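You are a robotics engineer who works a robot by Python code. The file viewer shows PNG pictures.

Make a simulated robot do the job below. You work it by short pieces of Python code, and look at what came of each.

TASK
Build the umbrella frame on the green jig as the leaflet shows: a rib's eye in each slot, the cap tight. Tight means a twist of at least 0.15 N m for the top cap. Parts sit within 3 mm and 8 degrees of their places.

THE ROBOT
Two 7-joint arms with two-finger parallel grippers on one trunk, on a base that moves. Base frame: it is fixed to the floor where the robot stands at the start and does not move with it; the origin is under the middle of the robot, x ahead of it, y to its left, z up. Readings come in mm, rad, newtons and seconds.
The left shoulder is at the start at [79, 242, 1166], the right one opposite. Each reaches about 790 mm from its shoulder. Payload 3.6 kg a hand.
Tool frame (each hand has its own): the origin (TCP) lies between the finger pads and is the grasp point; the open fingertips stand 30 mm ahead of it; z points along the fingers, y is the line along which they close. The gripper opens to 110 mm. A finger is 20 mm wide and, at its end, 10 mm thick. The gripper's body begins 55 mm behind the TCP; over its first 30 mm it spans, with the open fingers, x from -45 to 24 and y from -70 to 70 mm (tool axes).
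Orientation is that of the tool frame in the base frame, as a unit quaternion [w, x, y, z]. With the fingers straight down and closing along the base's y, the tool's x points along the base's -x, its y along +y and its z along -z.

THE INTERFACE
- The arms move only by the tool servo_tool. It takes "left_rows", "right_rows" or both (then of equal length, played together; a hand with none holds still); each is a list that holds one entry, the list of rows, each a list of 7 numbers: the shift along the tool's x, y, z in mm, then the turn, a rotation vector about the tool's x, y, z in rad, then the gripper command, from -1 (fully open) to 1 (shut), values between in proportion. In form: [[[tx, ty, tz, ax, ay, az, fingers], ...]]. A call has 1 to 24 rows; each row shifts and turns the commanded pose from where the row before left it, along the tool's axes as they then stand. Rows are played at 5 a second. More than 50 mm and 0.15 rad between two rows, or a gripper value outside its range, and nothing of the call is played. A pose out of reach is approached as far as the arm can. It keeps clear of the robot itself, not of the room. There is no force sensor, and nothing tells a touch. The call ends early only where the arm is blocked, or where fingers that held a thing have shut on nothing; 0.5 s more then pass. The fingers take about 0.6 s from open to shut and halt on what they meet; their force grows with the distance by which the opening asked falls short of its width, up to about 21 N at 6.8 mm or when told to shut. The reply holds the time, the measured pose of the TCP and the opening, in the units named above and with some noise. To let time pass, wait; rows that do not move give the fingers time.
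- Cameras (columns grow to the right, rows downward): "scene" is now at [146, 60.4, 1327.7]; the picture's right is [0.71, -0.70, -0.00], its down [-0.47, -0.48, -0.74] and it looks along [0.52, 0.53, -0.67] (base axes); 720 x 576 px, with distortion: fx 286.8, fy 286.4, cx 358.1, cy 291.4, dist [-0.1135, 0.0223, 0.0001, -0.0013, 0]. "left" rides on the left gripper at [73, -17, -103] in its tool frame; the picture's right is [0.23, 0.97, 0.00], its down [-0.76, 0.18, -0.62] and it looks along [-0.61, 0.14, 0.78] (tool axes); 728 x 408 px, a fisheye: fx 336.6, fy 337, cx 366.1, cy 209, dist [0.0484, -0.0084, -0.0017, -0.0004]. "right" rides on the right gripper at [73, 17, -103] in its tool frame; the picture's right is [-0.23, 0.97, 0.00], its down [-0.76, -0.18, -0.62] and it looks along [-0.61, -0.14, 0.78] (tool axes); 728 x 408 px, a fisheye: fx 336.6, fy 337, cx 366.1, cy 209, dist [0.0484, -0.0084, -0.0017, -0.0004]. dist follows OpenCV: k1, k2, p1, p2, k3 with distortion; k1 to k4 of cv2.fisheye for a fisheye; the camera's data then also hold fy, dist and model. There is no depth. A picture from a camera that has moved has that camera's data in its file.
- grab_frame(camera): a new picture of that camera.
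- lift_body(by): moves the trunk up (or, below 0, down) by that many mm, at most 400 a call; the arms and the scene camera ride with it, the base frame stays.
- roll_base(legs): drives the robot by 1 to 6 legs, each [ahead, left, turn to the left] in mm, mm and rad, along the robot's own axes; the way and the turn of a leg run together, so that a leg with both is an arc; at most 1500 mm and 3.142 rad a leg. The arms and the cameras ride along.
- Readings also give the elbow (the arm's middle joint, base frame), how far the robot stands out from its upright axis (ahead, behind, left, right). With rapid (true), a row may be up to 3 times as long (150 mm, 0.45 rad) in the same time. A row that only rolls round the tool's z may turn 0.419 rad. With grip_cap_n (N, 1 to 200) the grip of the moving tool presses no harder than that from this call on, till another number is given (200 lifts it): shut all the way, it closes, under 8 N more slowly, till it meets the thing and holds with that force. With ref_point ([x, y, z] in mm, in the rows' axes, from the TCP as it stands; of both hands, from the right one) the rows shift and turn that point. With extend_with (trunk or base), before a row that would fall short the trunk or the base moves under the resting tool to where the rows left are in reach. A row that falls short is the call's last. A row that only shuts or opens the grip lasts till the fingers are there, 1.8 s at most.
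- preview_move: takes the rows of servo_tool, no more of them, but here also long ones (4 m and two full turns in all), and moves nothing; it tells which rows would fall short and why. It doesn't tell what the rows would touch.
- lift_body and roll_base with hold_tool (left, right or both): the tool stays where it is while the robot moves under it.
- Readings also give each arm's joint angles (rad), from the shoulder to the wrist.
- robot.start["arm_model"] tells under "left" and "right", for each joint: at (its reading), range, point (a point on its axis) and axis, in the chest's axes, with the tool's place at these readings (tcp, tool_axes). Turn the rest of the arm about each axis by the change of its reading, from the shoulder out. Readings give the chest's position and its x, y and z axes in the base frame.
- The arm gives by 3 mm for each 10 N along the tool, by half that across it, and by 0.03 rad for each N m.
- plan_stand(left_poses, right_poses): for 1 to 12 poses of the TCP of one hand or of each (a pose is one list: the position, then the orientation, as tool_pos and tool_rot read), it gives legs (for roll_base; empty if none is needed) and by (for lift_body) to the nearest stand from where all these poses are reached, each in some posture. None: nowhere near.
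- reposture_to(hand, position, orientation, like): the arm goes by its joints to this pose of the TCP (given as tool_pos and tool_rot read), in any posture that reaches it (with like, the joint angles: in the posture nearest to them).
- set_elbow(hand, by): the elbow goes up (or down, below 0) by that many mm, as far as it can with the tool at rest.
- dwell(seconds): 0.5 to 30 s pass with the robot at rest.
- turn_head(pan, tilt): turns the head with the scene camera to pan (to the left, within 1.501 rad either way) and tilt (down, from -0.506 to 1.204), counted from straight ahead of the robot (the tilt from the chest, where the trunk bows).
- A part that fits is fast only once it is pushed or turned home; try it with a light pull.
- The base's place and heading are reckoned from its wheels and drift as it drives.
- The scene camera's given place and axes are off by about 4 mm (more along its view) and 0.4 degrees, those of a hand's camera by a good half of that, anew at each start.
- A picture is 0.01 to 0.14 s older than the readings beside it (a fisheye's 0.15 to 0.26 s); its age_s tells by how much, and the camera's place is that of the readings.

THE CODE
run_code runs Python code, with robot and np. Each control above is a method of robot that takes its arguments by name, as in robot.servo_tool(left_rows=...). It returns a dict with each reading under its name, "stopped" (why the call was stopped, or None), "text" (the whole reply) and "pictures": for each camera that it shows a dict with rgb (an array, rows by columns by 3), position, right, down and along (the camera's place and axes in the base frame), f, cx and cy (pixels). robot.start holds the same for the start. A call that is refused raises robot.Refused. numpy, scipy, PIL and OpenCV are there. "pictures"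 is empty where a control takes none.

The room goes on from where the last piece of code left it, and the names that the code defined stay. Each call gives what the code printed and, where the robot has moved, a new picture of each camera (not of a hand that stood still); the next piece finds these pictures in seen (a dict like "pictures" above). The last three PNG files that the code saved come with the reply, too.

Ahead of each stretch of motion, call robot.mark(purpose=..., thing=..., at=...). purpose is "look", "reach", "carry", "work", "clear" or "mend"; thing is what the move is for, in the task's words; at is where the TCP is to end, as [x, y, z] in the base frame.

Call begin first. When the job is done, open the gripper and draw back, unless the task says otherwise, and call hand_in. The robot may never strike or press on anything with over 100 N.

Request:
begin()

```text
The code runs in /workdir/runs/start0.
time_s: 0.0
left_tool_pos: [323.2, 348.6, 1088.5]
left_tool_rot: [-0.001, -0.001, 1.0, 0.001]
left_finger_gap: 109.7
left_joint angles: [1.562, 1.443, -0.929, 2.337, 2.861, -2.478, 1.911]
left_elbow: [140.9, 548.2, 1171.7]
right_tool_pos: [282.0, 34.4, 1121.8]
right_tool_rot: [-0.001, -0.001, 1.0, 0.0]
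right_finger_gap: 109.8
right_joint angles: [2.087, 0.084, -1.346, 2.004, -1.815, 2.014, -1.836]
right_elbow: [370.1, -240.4, 1280.0]
trunk travel left (down, up): [-282.0, 481.0]
robot x, y, heading: [0.9, -0.4, -0.0]
stands out: [445.0, 270.0, 617.0, 307.0]
chest position: [59.9, -0.4, 1168.1]
chest axes: [[0.9864, 0.0, -0.1645], [0.0, 1.0, -0.0002], [0.1645, 0.0002, 0.9864]]
head pan, tilt: [0.792, 0.737]
at 0 s; pictures: scene, right, left
```

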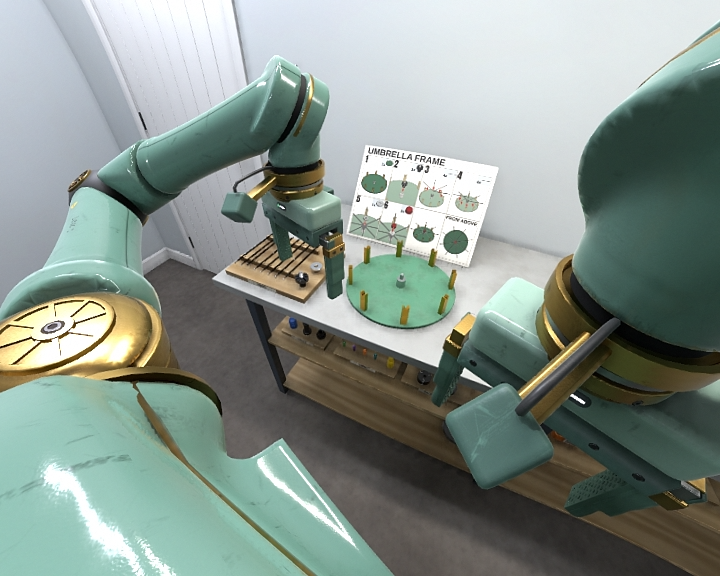

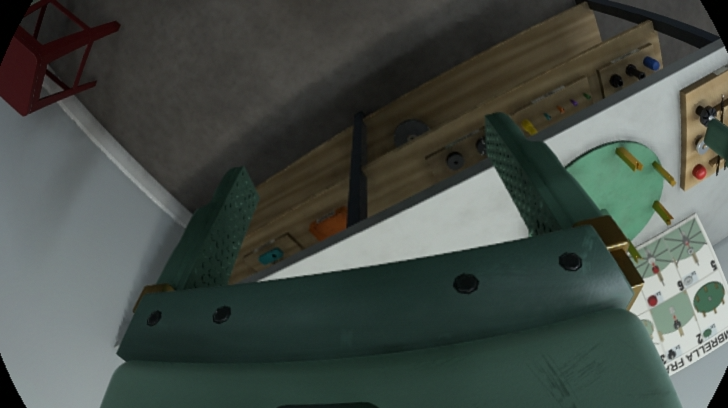

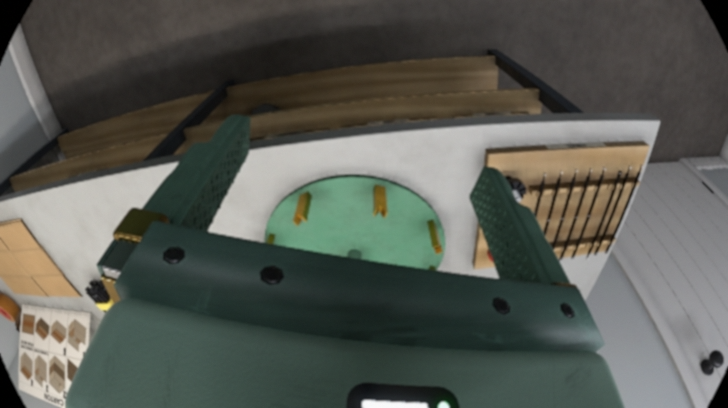

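```python
from PIL import Image
import cv2
print(robot.start.keys())
P=robot.start['pictures']
for k,v in P.items():
    print(k,{a:b for a,b in v.items() if a!='rgb'})
def crop(pic,box,s,name):
    rgb=pic['rgb'] if isinstance(pic,dict) else pic
    im=Image.fromarray(np.asarray(rgb).astype(np.uint8)).crop(box)
    im=im.resize((int(im.width*s),int(im.height*s)),Image.LANCZOS); im.save(name)
crop(P['scene'],(335,135,510,275),7,'a.png')
crop(P['scene'],(210,215,470,340),5,'b.png')
crop(P['left'],(460,120,680,290),5,'c.png')
print(robot.start['arm_model'])
print([m for m in dir(robot) if not m.startswith('_')])
```

```text
dict_keys(['stopped', 'text', 'time_s', 'left_tool_pos', 'left_tool_rot', 'left_finger_gap', 'left_joint angles', 'left_elbow', 'right_tool_pos', 'right_tool_rot', 'right_finger_gap', 'right_joint angles', 'right_elbow', 'trunk travel left (down, up)', 'robot x, y, heading', 'stands out', 'chest position', 'chest axes', 'head pan, tilt', 'pictures', 'arm_model'])
scene {'position': array([ 146. ,   60.4, 1327.7]), 'right': array([ 7.121e-01, -7.020e-01, -2.000e-04]), 'down': array([-0.4722, -0.4788, -0.7401]), 'along': array([ 0.5195,  0.5271, -0.6725]), 'f': 286.8, 'cx': 358.1, 'cy': 291.4, 'fy': 286.4, 'dist': array([-1.135e-01,  2.230e-02,  1.000e-04, -1.300e-03,  0.000e+00]), 'model': 'radial', 'age_s': 0.099}
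right {'position': array([ 210.8,   50.8, 1223.9]), 'right': array([ 2.267e-01,  9.740e-01, -8.000e-04]), 'down': array([ 0.7628, -0.1771,  0.6218]), 'along': array([ 0.6055, -0.1416, -0.7831]), 'f': 336.6, 'cx': 366.1, 'cy': 209.0, 'fy': 337.0, 'dist': array([ 0.0484, -0.0084, -0.0017, -0.0004]), 'model': 'fisheye', 'age_s': 0.234}
left {'position': array([ 251.7,  330.7, 1191.6]), 'right': array([-2.289e-01,  9.734e-01, -4.000e-04]), 'down': array([0.7608, 0.1792, 0.6238]), 'along': array([ 0.6072,  0.1424, -0.7816]), 'f': 336.6, 'cx': 366.1, 'cy': 209.0, 'fy': 337.0, 'dist': array([ 0.0484, -0.0084, -0.0017, -0.0004]), 'model': 'fisheye', 'age_s': 0.216}
{'left': {'at': [1.56172, 1.44409, -0.92921, 2.337, 2.8599, -2.47767, 1.91166], 'range': [[-1.15192, 2.96706], [-0.40143, 2.56563], [-2.56563, 2.56563], [0.03491, 2.51327], [-2.86234, 2.86234], [-2.86234, 2.86234], [-3.00197, 3.00197]], 'point': [[19.4, 173.4, 0.2], [19.4, 241.5, 0.2], [31.3, 334.3, 0.2], [82.2, 548.0, 17.2], [146.1, 496.7, 68.5], [241.8, 347.7, 152.1], [250.8, 347.7, 97.8]], 'axis': [[0.0, -1.0, -0.0002], [0.0087, -0.0002, 1.0], [-0.1264, -0.992, 0.0009], [0.5866, -0.0755, -0.8063], [-0.4887, 0.7609, -0.4268], [-0.8878, 0.2883, 0.3587], [-0.1649, 0.0, 0.9863]], 'slides': [False, False, False, False, False, False, False], 'tcp': [273.1, 347.7, -35.3], 'tool_axes': [[-0.9863, -0.0014, -0.1649], [-0.0014, 1.0, -0.0003], [0.1649, 0.0, -0.9863]]}, 'right': {'at': [2.08654, 0.08447, -1.34617, 2.00346, -1.81584, 2.01446, -1.83644], 'range': [[-1.15192, 2.96706], [-0.40143, 2.56563], [-2.56563, 2.56563], [0.03491, 2.51327], [-2.86234, 2.86234], [-2.86234, 2.86234], [-3.00197, 3.00197]], 'point': [[19.4, -173.9, 0.2], [19.4, -241.9, 0.1], [100.6, -249.9, 46.2], [288.7, -240.0, 160.4], [274.5, -145.8, 176.9],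 [196.5, 33.8, 178.3], [205.5, 33.9, 124.0]], 'axis': [[0.0, -1.0, -0.0002], [0.4936, 0.0002, -0.8697], [0.8666, -0.0845, 0.4918], [-0.4976, -0.2221, 0.8385], [-0.3982, 0.9173, 0.0067], [-0.742, 0.2278, -0.6305], [0.1642, 0.0003, -0.9864]], 'slides': [False, False, False, False, False, False, False], 'tcp': [227.7, 33.9, -9.2], 'tool_axes': [[-0.9864, 0.0003, -0.1642], [0.0002, 1.0, 0.0004], [0.1642, 0.0003, -0.9864]]}}
['Refused', 'start']
at 0 s; pictures: a.png, b.png, c.png
```

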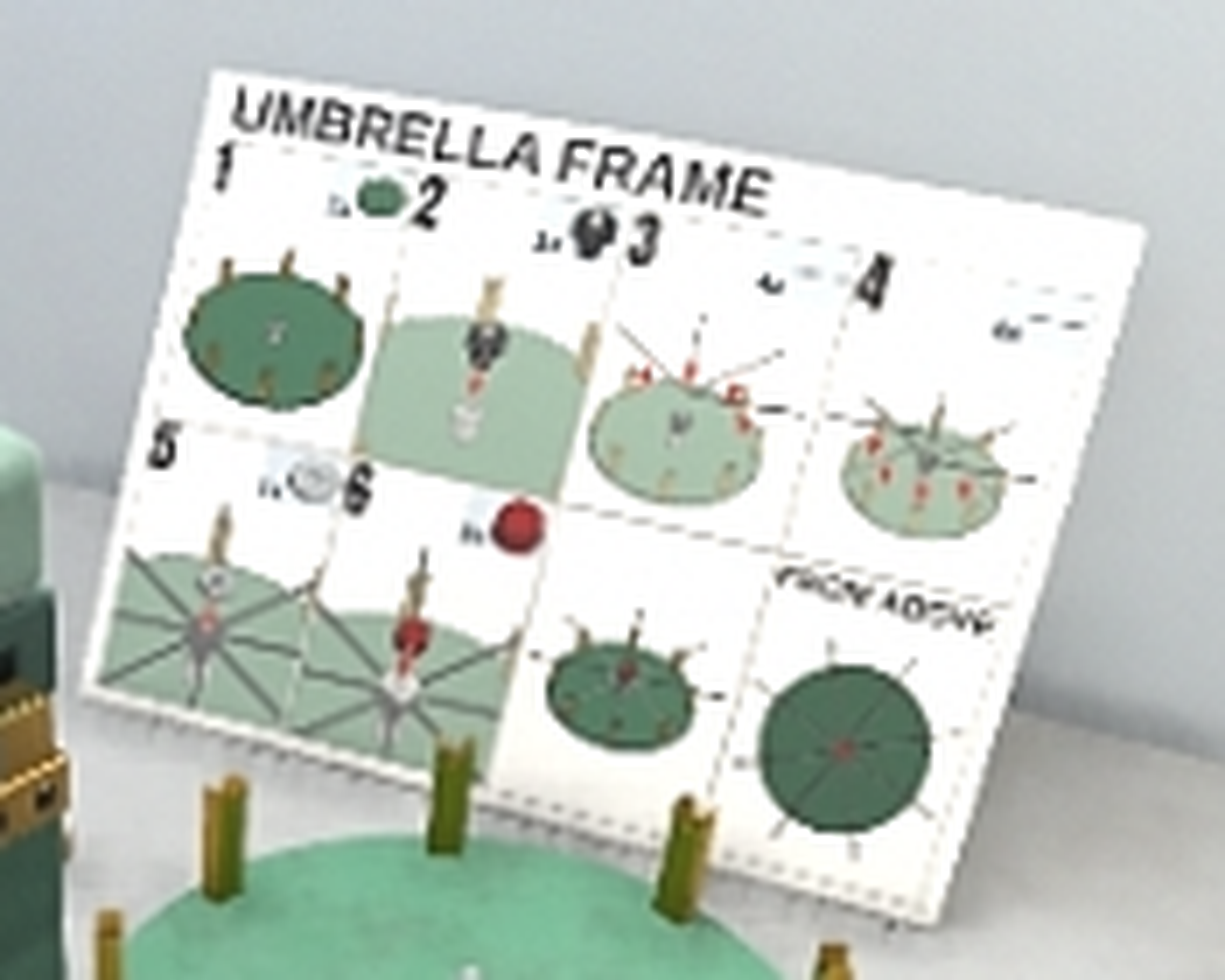

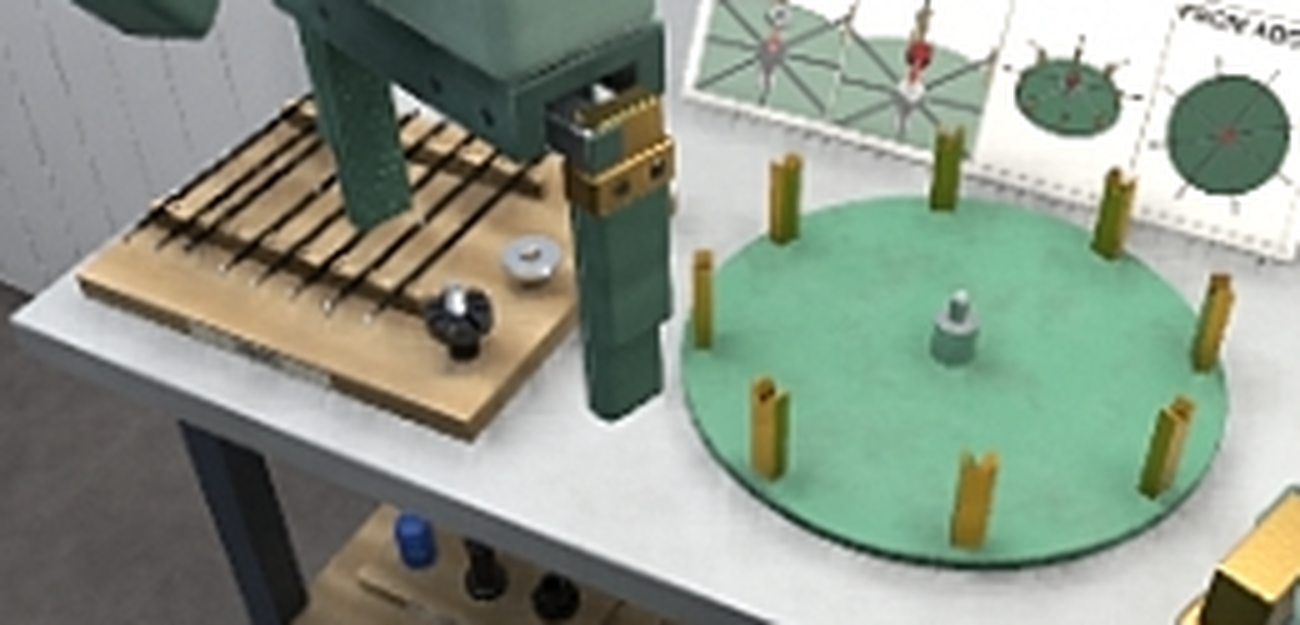

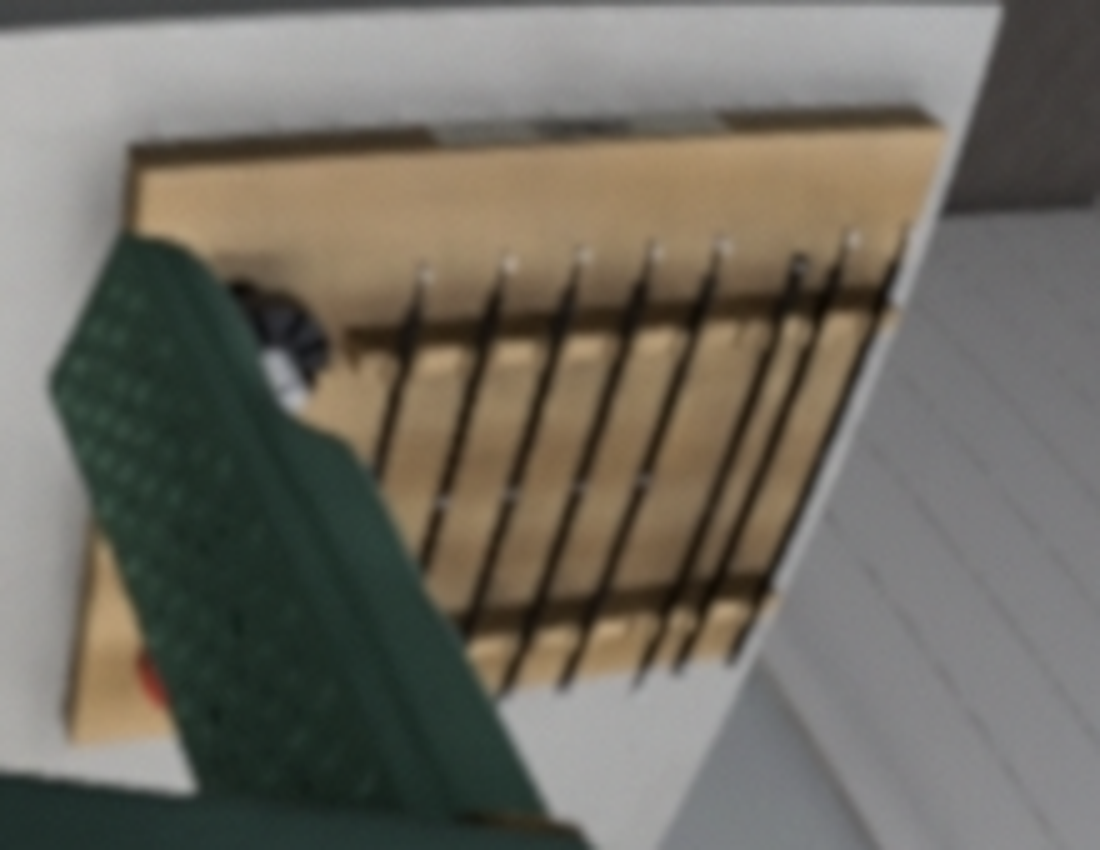

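```python
from scipy.spatial.transform import Rotation as Rot
from scipy.optimize import least_squares
def Kof(p): return np.array([[p['f'],0,p['cx']],[0,p['fy'],p['cy']],[0,0,1.]])
def Rof(p):
    R=np.stack([p['right'],p['down'],p['along']],1); u,s,vt=np.linalg.svd(R); return u@vt
def ray(p,uv):
    uv=np.array(uv,float).reshape(-1,1,2)
    if p['model']=='fisheye': n=cv2.fisheye.undistortPoints(uv,Kof(p),np.array(p['dist'],float))
    else: n=cv2.undistortPointsIter(uv,Kof(p),np.array(p['dist'],float),None,None,(3,100,1e-9))
    n=n.reshape(-1,2); d=np.c_[n,np.ones(len(n))]@Rof(p).T
    d/=np.linalg.norm(d,axis=1,keepdims=True)
    return d[0] if len(d)==1 else d
def proj(p,X):
    X=np.array(X,float).reshape(-1,3); c=(X-p['position'])@Rof(p)
    if p['model']=='fisheye':
        r=np.hypot(c[:,0],c[:,1]); th=np.arctan2(r,c[:,2]); k=p['dist']
        td=th*(1+k[0]*th**2+k[1]*th**4+k[2]*th**6+k[3]*th**8)
        uv=np.c_[p['f']*td*c[:,0]/np.maximum(r,1e-9)+p['cx'],p['fy']*td*c[:,1]/np.maximum(r,1e-9)+p['cy']]
    else:
        uv,_=cv2.projectPoints(c,np.zeros(3),np.zeros(3),Kof(p),np.array(p['dist'],float)); uv=uv.reshape(-1,2)
    return uv[0] if len(uv)==1 else uv
def onz(p,uv,z):
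    d=ray(p,uv); 
    if d.ndim==1: return p['position']+d*(z-p['position'][2])/d[2]
    return p['position']+d*((z-p['position'][2])/d[:,2])[:,None]
def tri(obs):
    A=np.zeros((3,3));b=np.zeros(3)
    for p,uv in obs:
        d=ray(p,uv);M=np.eye(3)-np.outer(d,d);A+=M;b+=M@p['position']
    X=np.linalg.solve(A,b)
    return X,[np.round(proj(p,X)-uv,1) for p,uv in obs]
np.set_printoptions(precision=2,suppress=True,linewidth=150)
def grab(cam,n=6):
    ps=[robot.grab_frame(camera=cam) for i in range(n)]
    ps=[q['pictures'][cam] for q in ps]
    p=dict(ps[-1]); p['rgb']=np.mean([q['rgb'].astype(float) for q in ps],0)
    for k in ['position','right','down','along']: p[k]=np.mean([q[k] for q in ps],0)
    return p
r=robot.grab_frame(camera='scene'); print(r.keys(), r['text'])
S0=grab('scene',10);L0=grab('left',10);R0=grab('right',10)
crop(S0,(335,135,510,275),7,'a.png')
crop(R0,(540,50,728,390),3.5,'b.png')
crop(L0,(250,110,680,290),3,'c.png')
print(tri([(S0,(212.5,278.5)),(L0,(660,121.5))]))
print(tri([(S0,(304,300)),(L0,(487,153)),(R0,(684,92))]))
```

```text
dict_keys(['stopped', 'text', 'taken', 'pictures']) taken
(array([278.51, 770.76, 831.52]), [array([0.4, 0.2]), array([ 0.8, -0.1])])
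(array([414.13, 532.  , 816.31]), [array([-0.6,  1.6]), array([ 0.5, -0.9]), array([1.1, 3.2])])
at 0 s; pictures: a.png, b.png, c.png
```

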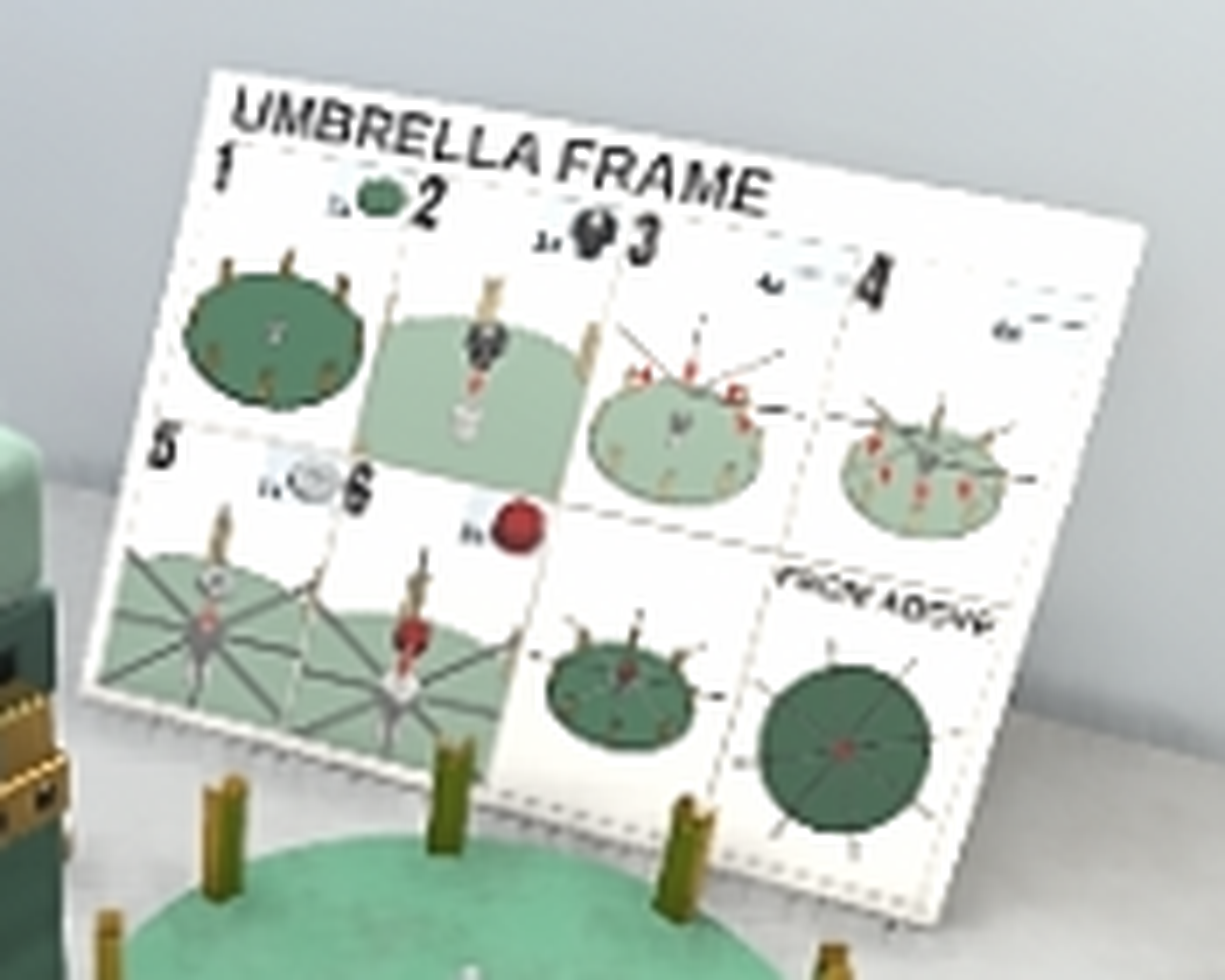

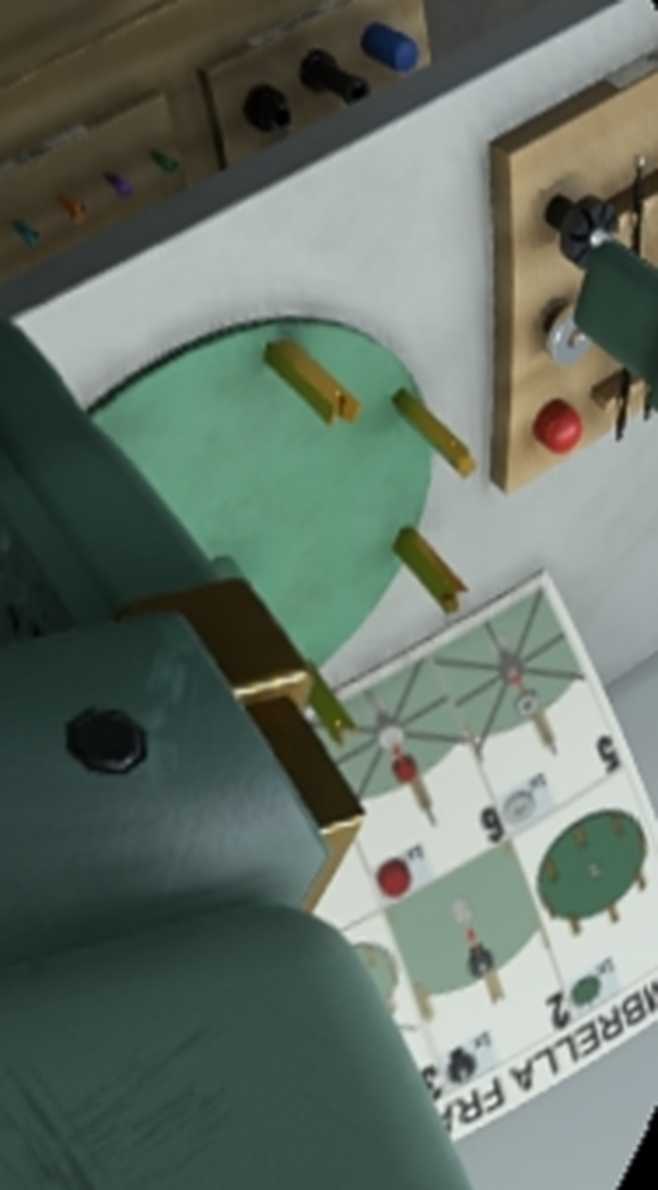

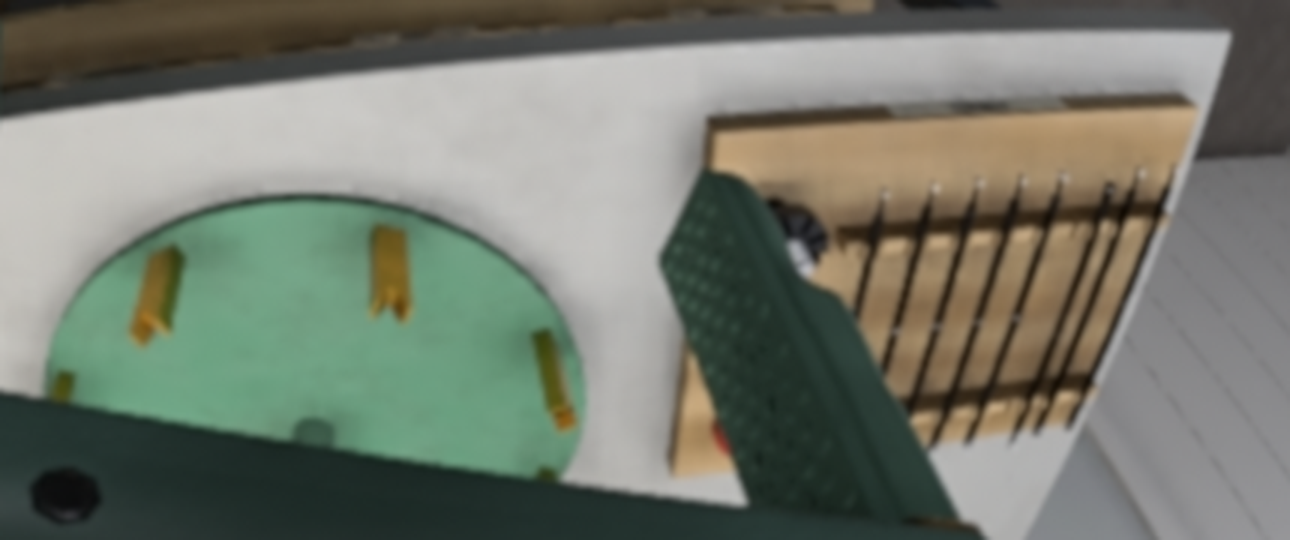

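```python
sb=lambda x,y:(210+x/5-.5,215+y/5-.5)
lc=lambda x,y:(250+x/3-.5,110+y/3-.5)
rb=lambda x,y:(540+x/3.5-.5,50+y/3.5-.5)
print('post A top',tri([(S0,sb(770,385)),(L0,lc(391,312)),(R0,rb(345,408))]))
print('post A bot',tri([(S0,sb(770,472)),(L0,lc(389,233)),(R0,rb(280,352))]))
print('post B top',tri([(S0,sb(703,256)),(L0,lc(563,418)),(R0,rb(463,457))]))
print('post B bot',tri([(S0,sb(703,343)),(L0,lc(542,338)),(R0,rb(402,398))]))
print('post H top',tri([(S0,sb(979,457)),(L0,lc(150,332))]))
print('post H bot',tri([(S0,sb(967,542)),(L0,lc(167,255))]))
print('post C top',tri([(S0,sb(786,160)),(R0,rb(456,598))]))
print('hub top',tri([(S0,sb(456,293)),(L0,lc(806,268)),(R0,rb(603,239))]))
print('washer',tri([(S0,sb(531,258)),(R0,rb(571,336))]))
for z in (815,825):
  print(z)
  print('edge',onz(S0,[(212.5,278.5),(300,316),(430,368),(490,390)],z))
  print('edgeL',onz(L0,[(660,121.5),(500,124),(350,134),(260,147),(20,195)],z))
  print('posts',onz(S0,[sb(770,472),sb(703,343),sb(785,238),sb(943,206),sb(1107,252),sb(1205,366),sb(1155,490),sb(967,542)],z+6))
  print('centre',onz(S0,sb(953,350),z+6))
  print('leaflet',onz(S0,[(347,234),(469,266)],z))
  print('cap',onz(R0,rb(558,425),z+35))
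print(tri([(S0,(335+82/7,135+690/7)),(R0,rb(547,571))]))
```

```text
post A top (array([506.69, 408.96, 865.65]), [array([-0.3,  1.9]), array([ 0.6, -0.7]), array([1.5, 3.1])])
post A bot (array([508.12, 409.53, 808.37]), [array([-0.3,  0.8]), array([0.1, 0.3]), array([0.4, 1. ])])
post B top (array([552.89, 504.75, 863.85]), [array([-0.4,  2.4]), array([0.7, 0.1]), array([1.5, 3.3])])
post B bot (array([547.54, 499.52, 813.35]), [array([-0.1,  1.3]), array([ 0.5, -0.2]), array([0.9, 1.9])])
post H top (array([542.46, 310.9 , 867.1 ]), [array([-0.2,  0.4]), array([-0.1,  0.7])])
post H bot (array([543.09, 310.23, 809.79]), [array([-0.1,  0.1]), array([-0.1,  0.3])])
post C top (array([676.67, 566.02, 842.5 ]), [array([-1.,  1.]), array([-0.2,  2.1])])
hub top (array([452.26, 590.38, 847.53]), [array([-0.3,  2.2]), array([ 1.1, -1.3]), array([1.6, 4.1])])
washer (array([530.22, 632.79, 809.97]), [array([-0.7,  1. ]), array([0.3, 1.9])])
815
edge [[282.33 796.25 815.  ]
 [378.42 498.14 815.  ]
 [482.08 188.34 815.  ]
 [524.09  70.98 815.  ]]
edgeL [[ 280.49  789.27  815.  ]
 [ 372.58  532.08  815.  ]
 [ 433.98  353.03  815.  ]
 [ 476.1   242.53  815.  ]
 [ 669.99 -292.78  815.  ]]
posts [[501.84 402.53 821.  ]
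 [545.51 496.71 821.  ]
 [645.98 532.2  821.  ]
 [738.82 487.44 821.  ]
 [772.47 389.52 821.  ]
 [725.55 292.94 821.  ]
 [627.34 260.59 821.  ]
 [535.02 304.94 821.  ]]
centre [637.9  397.54 821.  ]
leaflet [[720.87 697.83 815.  ]
 [859.68 308.89 815.  ]]
cap [550.34 587.86 850.  ]
825
edge [[279.67 781.9  825.  ]
 [373.89 489.6  825.  ]
 [475.53 185.85 825.  ]
 [516.71  70.77 825.  ]]
edgeL [[ 279.73  777.09  825.  ]
 [ 369.37  526.73  825.  ]
 [ 429.14  352.44  825.  ]
 [ 470.14  244.87  825.  ]
 [ 658.88 -276.23  825.  ]]
posts [[494.82 395.78 831.  ]
 [537.63 488.09 831.  ]
 [636.12 522.89 831.  ]
 [727.12 479.02 831.  ]
 [760.1  383.02 831.  ]
 [714.11 288.35 831.  ]
 [617.84 256.64 831.  ]
 [527.34 300.11 831.  ]]
centre [628.19 390.89 831.  ]
leaflet [[709.66 685.4  825.  ]
 [845.76 304.05 825.  ]]
cap [541.26 573.49 860.  ]
(array([729.37, 715.16, 800.49]), [array([-1.2,  1.3]), array([-0.1,  2.7])])
at 0 s; pictures: none, as the robot has not moved
```

```python
AM=robot.start['arm_model']
def fk(hand,q,full=False):
    m=AM[hand]; R=np.eye(3); t=np.zeros(3); pts=[]
    for i in range(7):
        a=np.array(m['axis'][i]);a/=np.linalg.norm(a); p=np.array(m['point'][i])
        pts.append(R@p+t)
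        Ri=Rot.from_rotvec(a*(q[i]-m['at'][i])).as_matrix()
        t=t+R@(p-Ri@p); R=R@Ri
    pos=R@np.array(m['tcp'])+t; Rt=R@np.array(m['tool_axes']).T
    return (pos,Rt,pts) if full else (pos,Rt)
st=robot.start
C=np.array(st['chest axes']).T; c0=np.array(st['chest position'])
for h in ('left','right'):
    p,R,pts=fk(h,st[h+'_joint angles'],True); print(C@p+c0,C@R,[C@x+c0 for x in pts])
def Rdown(yaw): # yaw: rotation of the default down pose about base z
    return Rot.from_euler('z',yaw).as_matrix()@np.diag([-1.,1,-1])
def quat(R):
    x,y,z,w=Rot.from_matrix(R).as_quat(); return [w,x,y,z]
def Rq(q): return Rot.from_quat([q[1],q[2],q[3],q[0]]).as_matrix()
print('eyes',onz(L0,[lc(885,192),lc(936,188),lc(979,183),lc(1023,179),lc(1063,178),lc(1110,188),lc(1141,174),lc(1175,170)],840))
print('eyes',onz(S0,[sb(368,318),sb(328,308),sb(292,296),sb(254,283),sb(222,268),sb(188,251),sb(158,249),sb(127,238)],840))
print(tri([(L0,lc(885,192)),(S0,sb(368,318))]),tri([(L0,lc(1063,178)),(S0,sb(222,268))]),tri([(L0,lc(1110,188)),(S0,sb(188,251))]))
print('tips',onz(L0,[lc(933,445),lc(968,442),lc(1013,441),lc(1037,433),lc(1070,427)],840))
J=np.array([648,405.]); hd=np.radians(19.3)
poses=[]
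for k in range(8):
    a=np.radians(-3+45*k); poses.append([*(J+80*np.array([np.cos(a),np.sin(a)])),890,*quat(Rdown(a))])
poses+= [[430,830,860,*quat(Rdown(hd))],[455,595,860,*quat(Rdown(hd))],[570,625,860,*quat(Rdown(hd))]]
poses=[[float(x) for x in p] for p in poses]
print(robot.plan_stand(left_poses=poses)['text'])
print(robot.plan_stand(right_poses=poses)['text'])
```

```text
[ 323.49  346.95 1088.38] [[-1.  0.  0.]
 [ 0.  1. -0.]
 [-0. -0. -1.]] [array([  79.07,  173.  , 1165.07]), array([  79.07,  241.1 , 1165.06]), array([  90.91,  333.89, 1163.07]), array([ 144.14,  547.54, 1171.4 ]), array([ 215.53,  496.18, 1211.55]), array([ 323.49,  347.09, 1278.38]), array([ 323.42,  347.05, 1223.34])]
[ 282.63   33.54 1121.59] [[-1. -0. -0.]
 [-0.  1. -0.]
 [ 0.  0. -1.]] [array([  79.07, -174.3 , 1165.14]), array([  79.05, -242.3 , 1165.06]), array([ 166.72, -250.25, 1197.21]), array([ 371.  , -240.22, 1279.01]), array([ 359.61, -146.03, 1297.58]), array([ 282.71,   33.5 , 1311.68]), array([ 282.65,   33.58, 1256.64])]
eyes [[411.14 613.08 840.  ]
 [402.01 638.04 840.  ]
 [393.17 659.46 840.  ]
 [384.24 682.69 840.  ]
 [376.96 705.77 840.  ]
 [373.23 739.   840.  ]
 [360.47 753.51 840.  ]
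 [351.55 774.99 840.  ]]
eyes [[416.73 621.96 840.  ]
 [405.88 644.76 840.  ]
 [397.32 668.03 840.  ]
 [388.18 693.52 840.  ]
 [382.16 718.94 840.  ]
 [376.05 747.79 840.  ]
 [364.38 762.34 840.  ]
 [356.28 785.76 840.  ]]
(array([400.77, 591.99, 866.07]), [array([-0.6,  0.9]), array([-0.5,  0.3])]) (array([360.59, 657.79, 885.14]), [array([ 0.2, -0.2]), array([ 0.1, -0. ])]) (array([361.85, 703.19, 871.27]), [array([ 0.4, -0.3]), array([ 0.3, -0. ])])
tips [[552.55 742.95 840.  ]
 [546.11 766.52 840.  ]
 [539.75 800.17 840.  ]
 [530.65 814.07 840.  ]
 [521.72 837.18 840.  ]]
legs: [[150.0, 150.0, 0.0]]
by: -100.0
legs: [[150.0, 600.0, 0.0], [0.0, 0.0, 0.262]]
by: 0.0
at 0 s; pictures: scene
```

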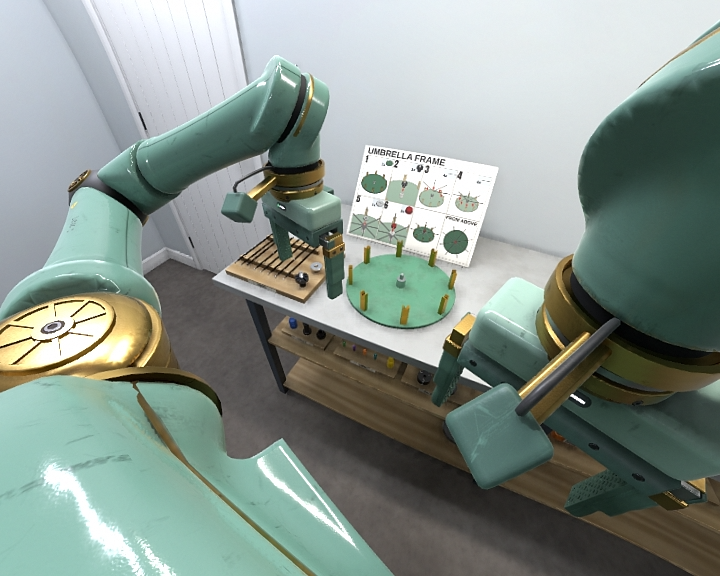

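```python
def chest_for(x,y,h):
    Rz=Rot.from_euler('z',h).as_matrix(); return Rz@np.array([59,0,1168.1])+[x,y,0],Rz@C
def ik(hand,pos,R,q0,ch,lim=True,elz=None):
    c,Cc=ch; lo,hi=np.array(AM[hand]['range']).T
    lo=lo.copy();hi=hi.copy(); lo[6]=-20;hi[6]=20
    q0=np.clip(q0,lo+1e-3,hi-1e-3)
    def f(q):
        p,Rt,pts=fk(hand,q,True)
        e=[(Cc@p+c-pos),200*Rot.from_matrix(R.T@Cc@Rt).as_rotvec(),0.3*(q-q0)*[1,1,1,1,1,1,0.01]]
        if elz is not None: e.append([0.05*((Cc@pts[3]+c)[2]-elz)])
        return np.concatenate(e)
    s=least_squares(f,q0,bounds=(lo,hi)); p,Rt,pts=fk(hand,s.x,True)
    return s.x,np.linalg.norm(s.fun[:6]),Cc@pts[3]+c
qL=np.array(st['left_joint angles']);qR=np.array(st['right_joint angles'])
for stand in [(160,170,0.337),(165,150,0.15)]:
  ch=chest_for(*stand); print(stand)
  for elz in (None,1100):
    for p in poses:
        q,e,el=ik('left',np.array(p[:3]),Rq(p[3:]),qL,ch,elz=elz)
        print(np.array(p[:3]).round(),q,round(e,1),el.round())
    print()
```

```text
(160, 170, 0.337)
[728. 401. 890.] [ 1.52 -0.02 -1.41  0.74  1.88 -1.84  0.94] 0.0 [ 454.  491. 1102.]
[707. 459. 890.] [ 1.47  0.17 -1.33  0.94  1.86 -1.91  1.76] 0.0 [ 432.  547. 1089.]
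[652. 485. 890.] [ 1.35  0.38 -1.21  1.32  1.87 -2.06  2.73] 0.0 [ 389.  603. 1061.]
[594. 464. 890.] [ 1.23  0.49 -1.14  1.65  1.91 -2.2   3.77] 0.0 [ 357.  625. 1037.]
[568. 409. 890.] [ 1.19  0.42 -1.16  1.78  1.95 -2.29  4.79] 0.0 [ 365.  607. 1022.]
[589. 351. 890.] [ 1.24  0.25 -1.22  1.66  1.92 -2.27 -0.66] 0.0 [ 398.  563. 1026.]
[644. 325. 890.] [ 1.35  0.09 -1.29  1.34  1.85 -2.11 -0.07] 0.0 [ 431.  519. 1054.]
[702. 346. 890.] [ 1.46 -0.02 -1.36  0.96  1.85 -1.93  0.4 ] 0.0 [ 450.  489. 1087.]
[430. 830. 860.] [ 1.13  1.24 -1.12  1.35  1.92 -1.68  0.59] 0.0 [ 163.  731. 1103.]
[455. 595. 860.] [ 0.99  1.08 -1.06  2.04  1.82 -1.91  1.48] 0.0 [ 193.  717. 1061.]
[570. 625. 860.] [ 1.19  0.78 -1.11  1.52  1.83 -1.96  1.27] 0.0 [ 287.  684. 1051.]

[728. 401. 890.] [ 1.51 -0.03 -1.38  0.74  1.86 -1.85  0.95] 0.0 [ 453.  490. 1100.]
[707. 459. 890.] [ 1.51  0.18 -1.43  0.94  1.92 -1.85  1.74] 0.0 [ 433.  550. 1100.]
[652. 485. 890.] [ 1.5   0.42 -1.47  1.32  1.95 -1.84  2.66] 0.0 [ 394.  614. 1100.]
[594. 464. 890.] [ 1.5   0.54 -1.51  1.65  1.94 -1.84  3.65] 0.0 [ 368.  643. 1100.]
[568. 409. 890.] [ 1.51  0.48 -1.56  1.78  1.94 -1.85  4.64] 0.0 [ 381.  629. 1100.]
[589. 351. 890.] [ 1.52  0.3  -1.57  1.66  1.94 -1.84 -0.8 ] 0.0 [ 416.  583. 1100.]
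[644. 325. 890.] [ 1.52  0.11 -1.55  1.34  1.95 -1.84 -0.15] 0.0 [ 441.  531. 1100.]
[702. 346. 890.] [ 1.52 -0.02 -1.47  0.96  1.92 -1.85  0.38] 0.0 [ 453.  492. 1100.]
[430. 830. 860.] [ 1.09  1.24 -1.07  1.35  1.92 -1.7   0.6 ] 0.0 [ 163.  730. 1100.]
[455. 595. 860.] [ 1.29  1.13 -1.42  2.04  1.81 -1.71  1.44] 0.0 [ 202.  726. 1100.]
[570. 625. 860.] [ 1.44  0.83 -1.5   1.51  1.9  -1.7   1.21] 0.0 [ 294.  696. 1100.]

(165, 150, 0.15)
[728. 401. 890.] [ 1.38  0.4  -1.22  1.2   1.86 -2.01  1.2 ] 0.0 [ 472.  537. 1072.]
[707. 459. 890.] [ 1.34  0.55 -1.17  1.31  1.87 -2.03  1.93] 0.0 [ 444.  579. 1067.]
[652. 485. 890.] [ 1.22  0.74 -1.09  1.59  1.91 -2.09  2.82] 0.0 [ 399.  622. 1055.]
[594. 464. 890.] [ 1.12  0.83 -1.04  1.87  1.94 -2.14  3.8 ] 0.0 [ 368.  641. 1045.]
[568. 409. 890.] [ 1.09  0.75 -1.06  2.01  1.97 -2.24  4.84] 0.0 [ 380.  623. 1029.]
[589. 351. 890.] [ 1.14  0.56 -1.11  1.91  1.97 -2.3  -0.54] 0.0 [ 419.  579. 1020.]
[644. 325. 890.] [ 1.24  0.41 -1.17  1.64  1.91 -2.22  0.1 ] 0.0 [ 455.  540. 1035.]
[702. 346. 890.] [ 1.34  0.35 -1.21  1.35  1.87 -2.08  0.62] 0.0 [ 474.  523. 1058.]
[430. 830. 860.] [ 1.14  1.57 -1.35  1.39  2.04 -1.41  0.4 ] 0.0 [ 187.  713. 1154.]
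[455. 595. 860.] [ 1.07  1.49 -1.29  2.16  1.76 -1.53  1.33] 0.0 [ 206.  713. 1139.]
[570. 625. 860.] [ 1.07  1.15 -1.08  1.69  1.86 -1.78  1.22] 0.0 [ 290.  691. 1084.]

[728. 401. 890.] [ 1.5   0.42 -1.44  1.2   1.94 -1.84  1.15] 0.0 [ 477.  544. 1100.]
[707. 459. 890.] [ 1.48  0.59 -1.42  1.31  1.95 -1.84  1.88] 0.0 [ 449.  587. 1100.]
[652. 485. 890.] [ 1.44  0.79 -1.41  1.59  1.95 -1.84  2.74] 0.0 [ 405.  634. 1100.]
[594. 464. 890.] [ 1.41  0.9  -1.43  1.87  1.93 -1.85  3.71] 0.0 [ 377.  655. 1100.]
[568. 409. 890.] [ 1.44  0.83 -1.5   2.01  1.92 -1.85  4.7 ] 0.0 [ 396.  641. 1100.]
[589. 351. 890.] [ 1.49  0.63 -1.54  1.91  1.93 -1.85 -0.7 ] 0.0 [ 440.  599. 1100.]
[644. 325. 890.] [ 1.51  0.47 -1.53  1.64  1.94 -1.84 -0.02] 0.0 [ 470.  556. 1100.]
[702. 346. 890.] [ 1.51  0.39 -1.49  1.35  1.95 -1.84  0.55] 0.0 [ 482.  534. 1100.]
[430. 830. 860.] [-0.08  1.37  0.13  1.39  1.91 -1.7   0.5 ] 0.0 [ 174.  705. 1100.]
[455. 595. 860.] [ 0.25  1.39 -0.38  2.16  1.77 -1.71  1.36] 0.0 [ 193.  707. 1100.]
[570. 625. 860.] [ 1.21  1.18 -1.26  1.69  1.87 -1.7   1.2 ] 0.0 [ 293.  694. 1100.]
at 0 s; pictures: none, as the robot has not moved
```

```python
print(onz(S0,[(395,575),(370,545),(340,505),(300,460),(280,438),(430,575),(500,575)],0))
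print(onz(S0,[(395,575),(370,545),(340,505),(300,460),(280,438),(430,575),(500,575)],250))
n=np.array([np.cos(hd),np.sin(hd),0]);u=np.array([-np.sin(hd),np.cos(hd),0])
X=onz(S0,(283,393),0);print('leg foot',X,X@n,X@u)
print(onz(S0,[(212.5,278.5),(300,316),(430,368),(490,390)],803)@n)
print(onz(L0,[(660,121.5),(500,124),(350,134),(260,147),(20,195)],803)@n)
print(onz(L0,[(80,296),(20,220),(100,295),(90,313)],803))
```

```text
[[ 234.65  -34.16    0.  ]
 [ 236.56   88.95    0.  ]
 [ 247.39  263.23    0.  ]
 [ 238.45  508.63    0.  ]
 [ 229.84  646.8     0.  ]
 [ 319.39 -122.24    0.  ]
 [ 488.16 -303.73    0.  ]]
[[ 217.96  -16.36  250.  ]
 [ 219.51   83.57  250.  ]
 [ 228.3   225.04  250.  ]
 [ 221.04  424.23  250.  ]
 [ 214.06  536.39  250.  ]
 [ 286.74  -87.85  250.  ]
 [ 423.73 -235.17  250.  ]]
leg foot [368.98 824.29   0.  ] 620.686924392476 656.0115359286025
[538.34 530.32 525.65 526.53]
[531.29 533.26 531.99 535.32 541.58]
[[1016.04 -271.69  803.  ]
 [ 766.23 -361.11  803.  ]
 [ 974.77 -184.79  803.  ]
 [1099.11 -273.26  803.  ]]
at 0 s; pictures: none, as the robot has not moved
```

```python
robot.mark(purpose='reach',thing='hub (notch) on the parts board',at=[432,548,1088])
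# arc leg: chord is turned by half the turn
h=0.15; d=Rot.from_euler('z',-h/2).apply([165,155,0])
r=robot.roll_base(legs=[[float(d[0]),float(d[1]),h]]); print(r['text'])
last=r
```

```text
time_s: 2.7
left_tool_pos: [430.8, 545.4, 1089.2]
left_tool_rot: [0.0, -0.075, 0.997, -0.001]
left_finger_gap: 109.7
left_joint angles: [1.562, 1.443, -0.93, 2.337, 2.861, -2.478, 1.911]
left_elbow: [223.0, 717.3, 1170.5]
right_tool_pos: [437.8, 228.7, 1122.2]
right_tool_rot: [-0.001, -0.074, 0.997, 0.0]
right_finger_gap: 109.8
right_joint angles: [2.087, 0.084, -1.346, 2.002, -1.815, 2.014, -1.836]
right_elbow: [565.1, -27.5, 1280.3]
trunk travel left (down, up): [-282.0, 481.0]
robot x, y, heading: [160.9, 151.8, 0.15]
stands out: [444.0, 318.0, 617.0, 308.0]
chest position: [221.0, 163.2, 1168.7]
chest axes: [[0.9756, 0.1454, -0.1643], [-0.1474, 0.9891, 0.0001], [0.1625, 0.0241, 0.9864]]
head pan, tilt: [0.792, 0.737]
at 3 s; pictures: scene, right, left
```

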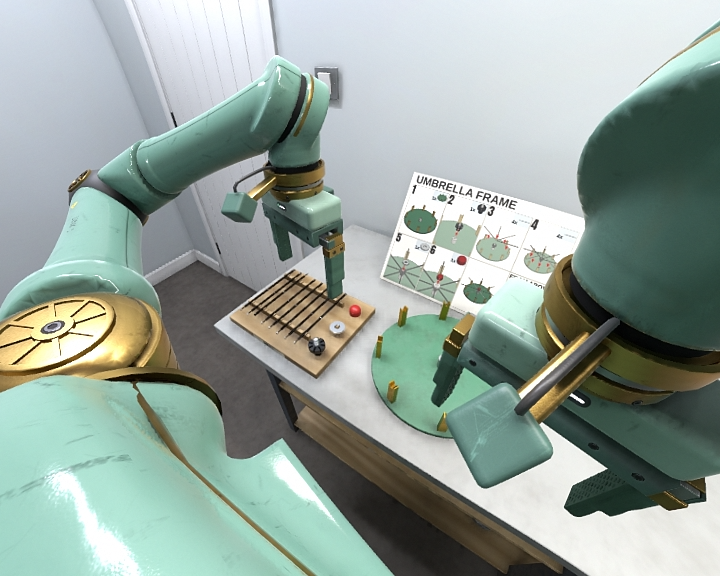

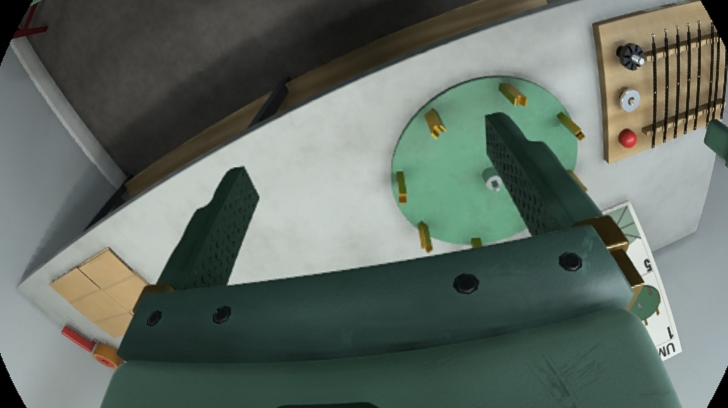

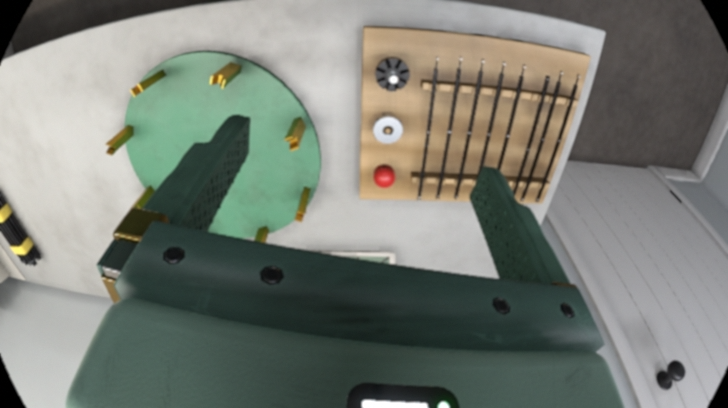

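```python
S1=grab('scene',12);L1=grab('left',16);R1=grab('right',12)
crop(S1,(220,260,390,390),7,'a.png')
crop(L1,(350,15,610,215),5,'b.png')
crop(R1,(380,0,728,260),4,'c.png')
for p in (S1,L1,R1): print(p['position'])
```

```text
[ 297.7  234.8 1327.8]
[ 362.7  517.  1190.4]
[ 361.5  235.1 1222.8]
at 3 s; pictures: a.png, b.png, c.png
```

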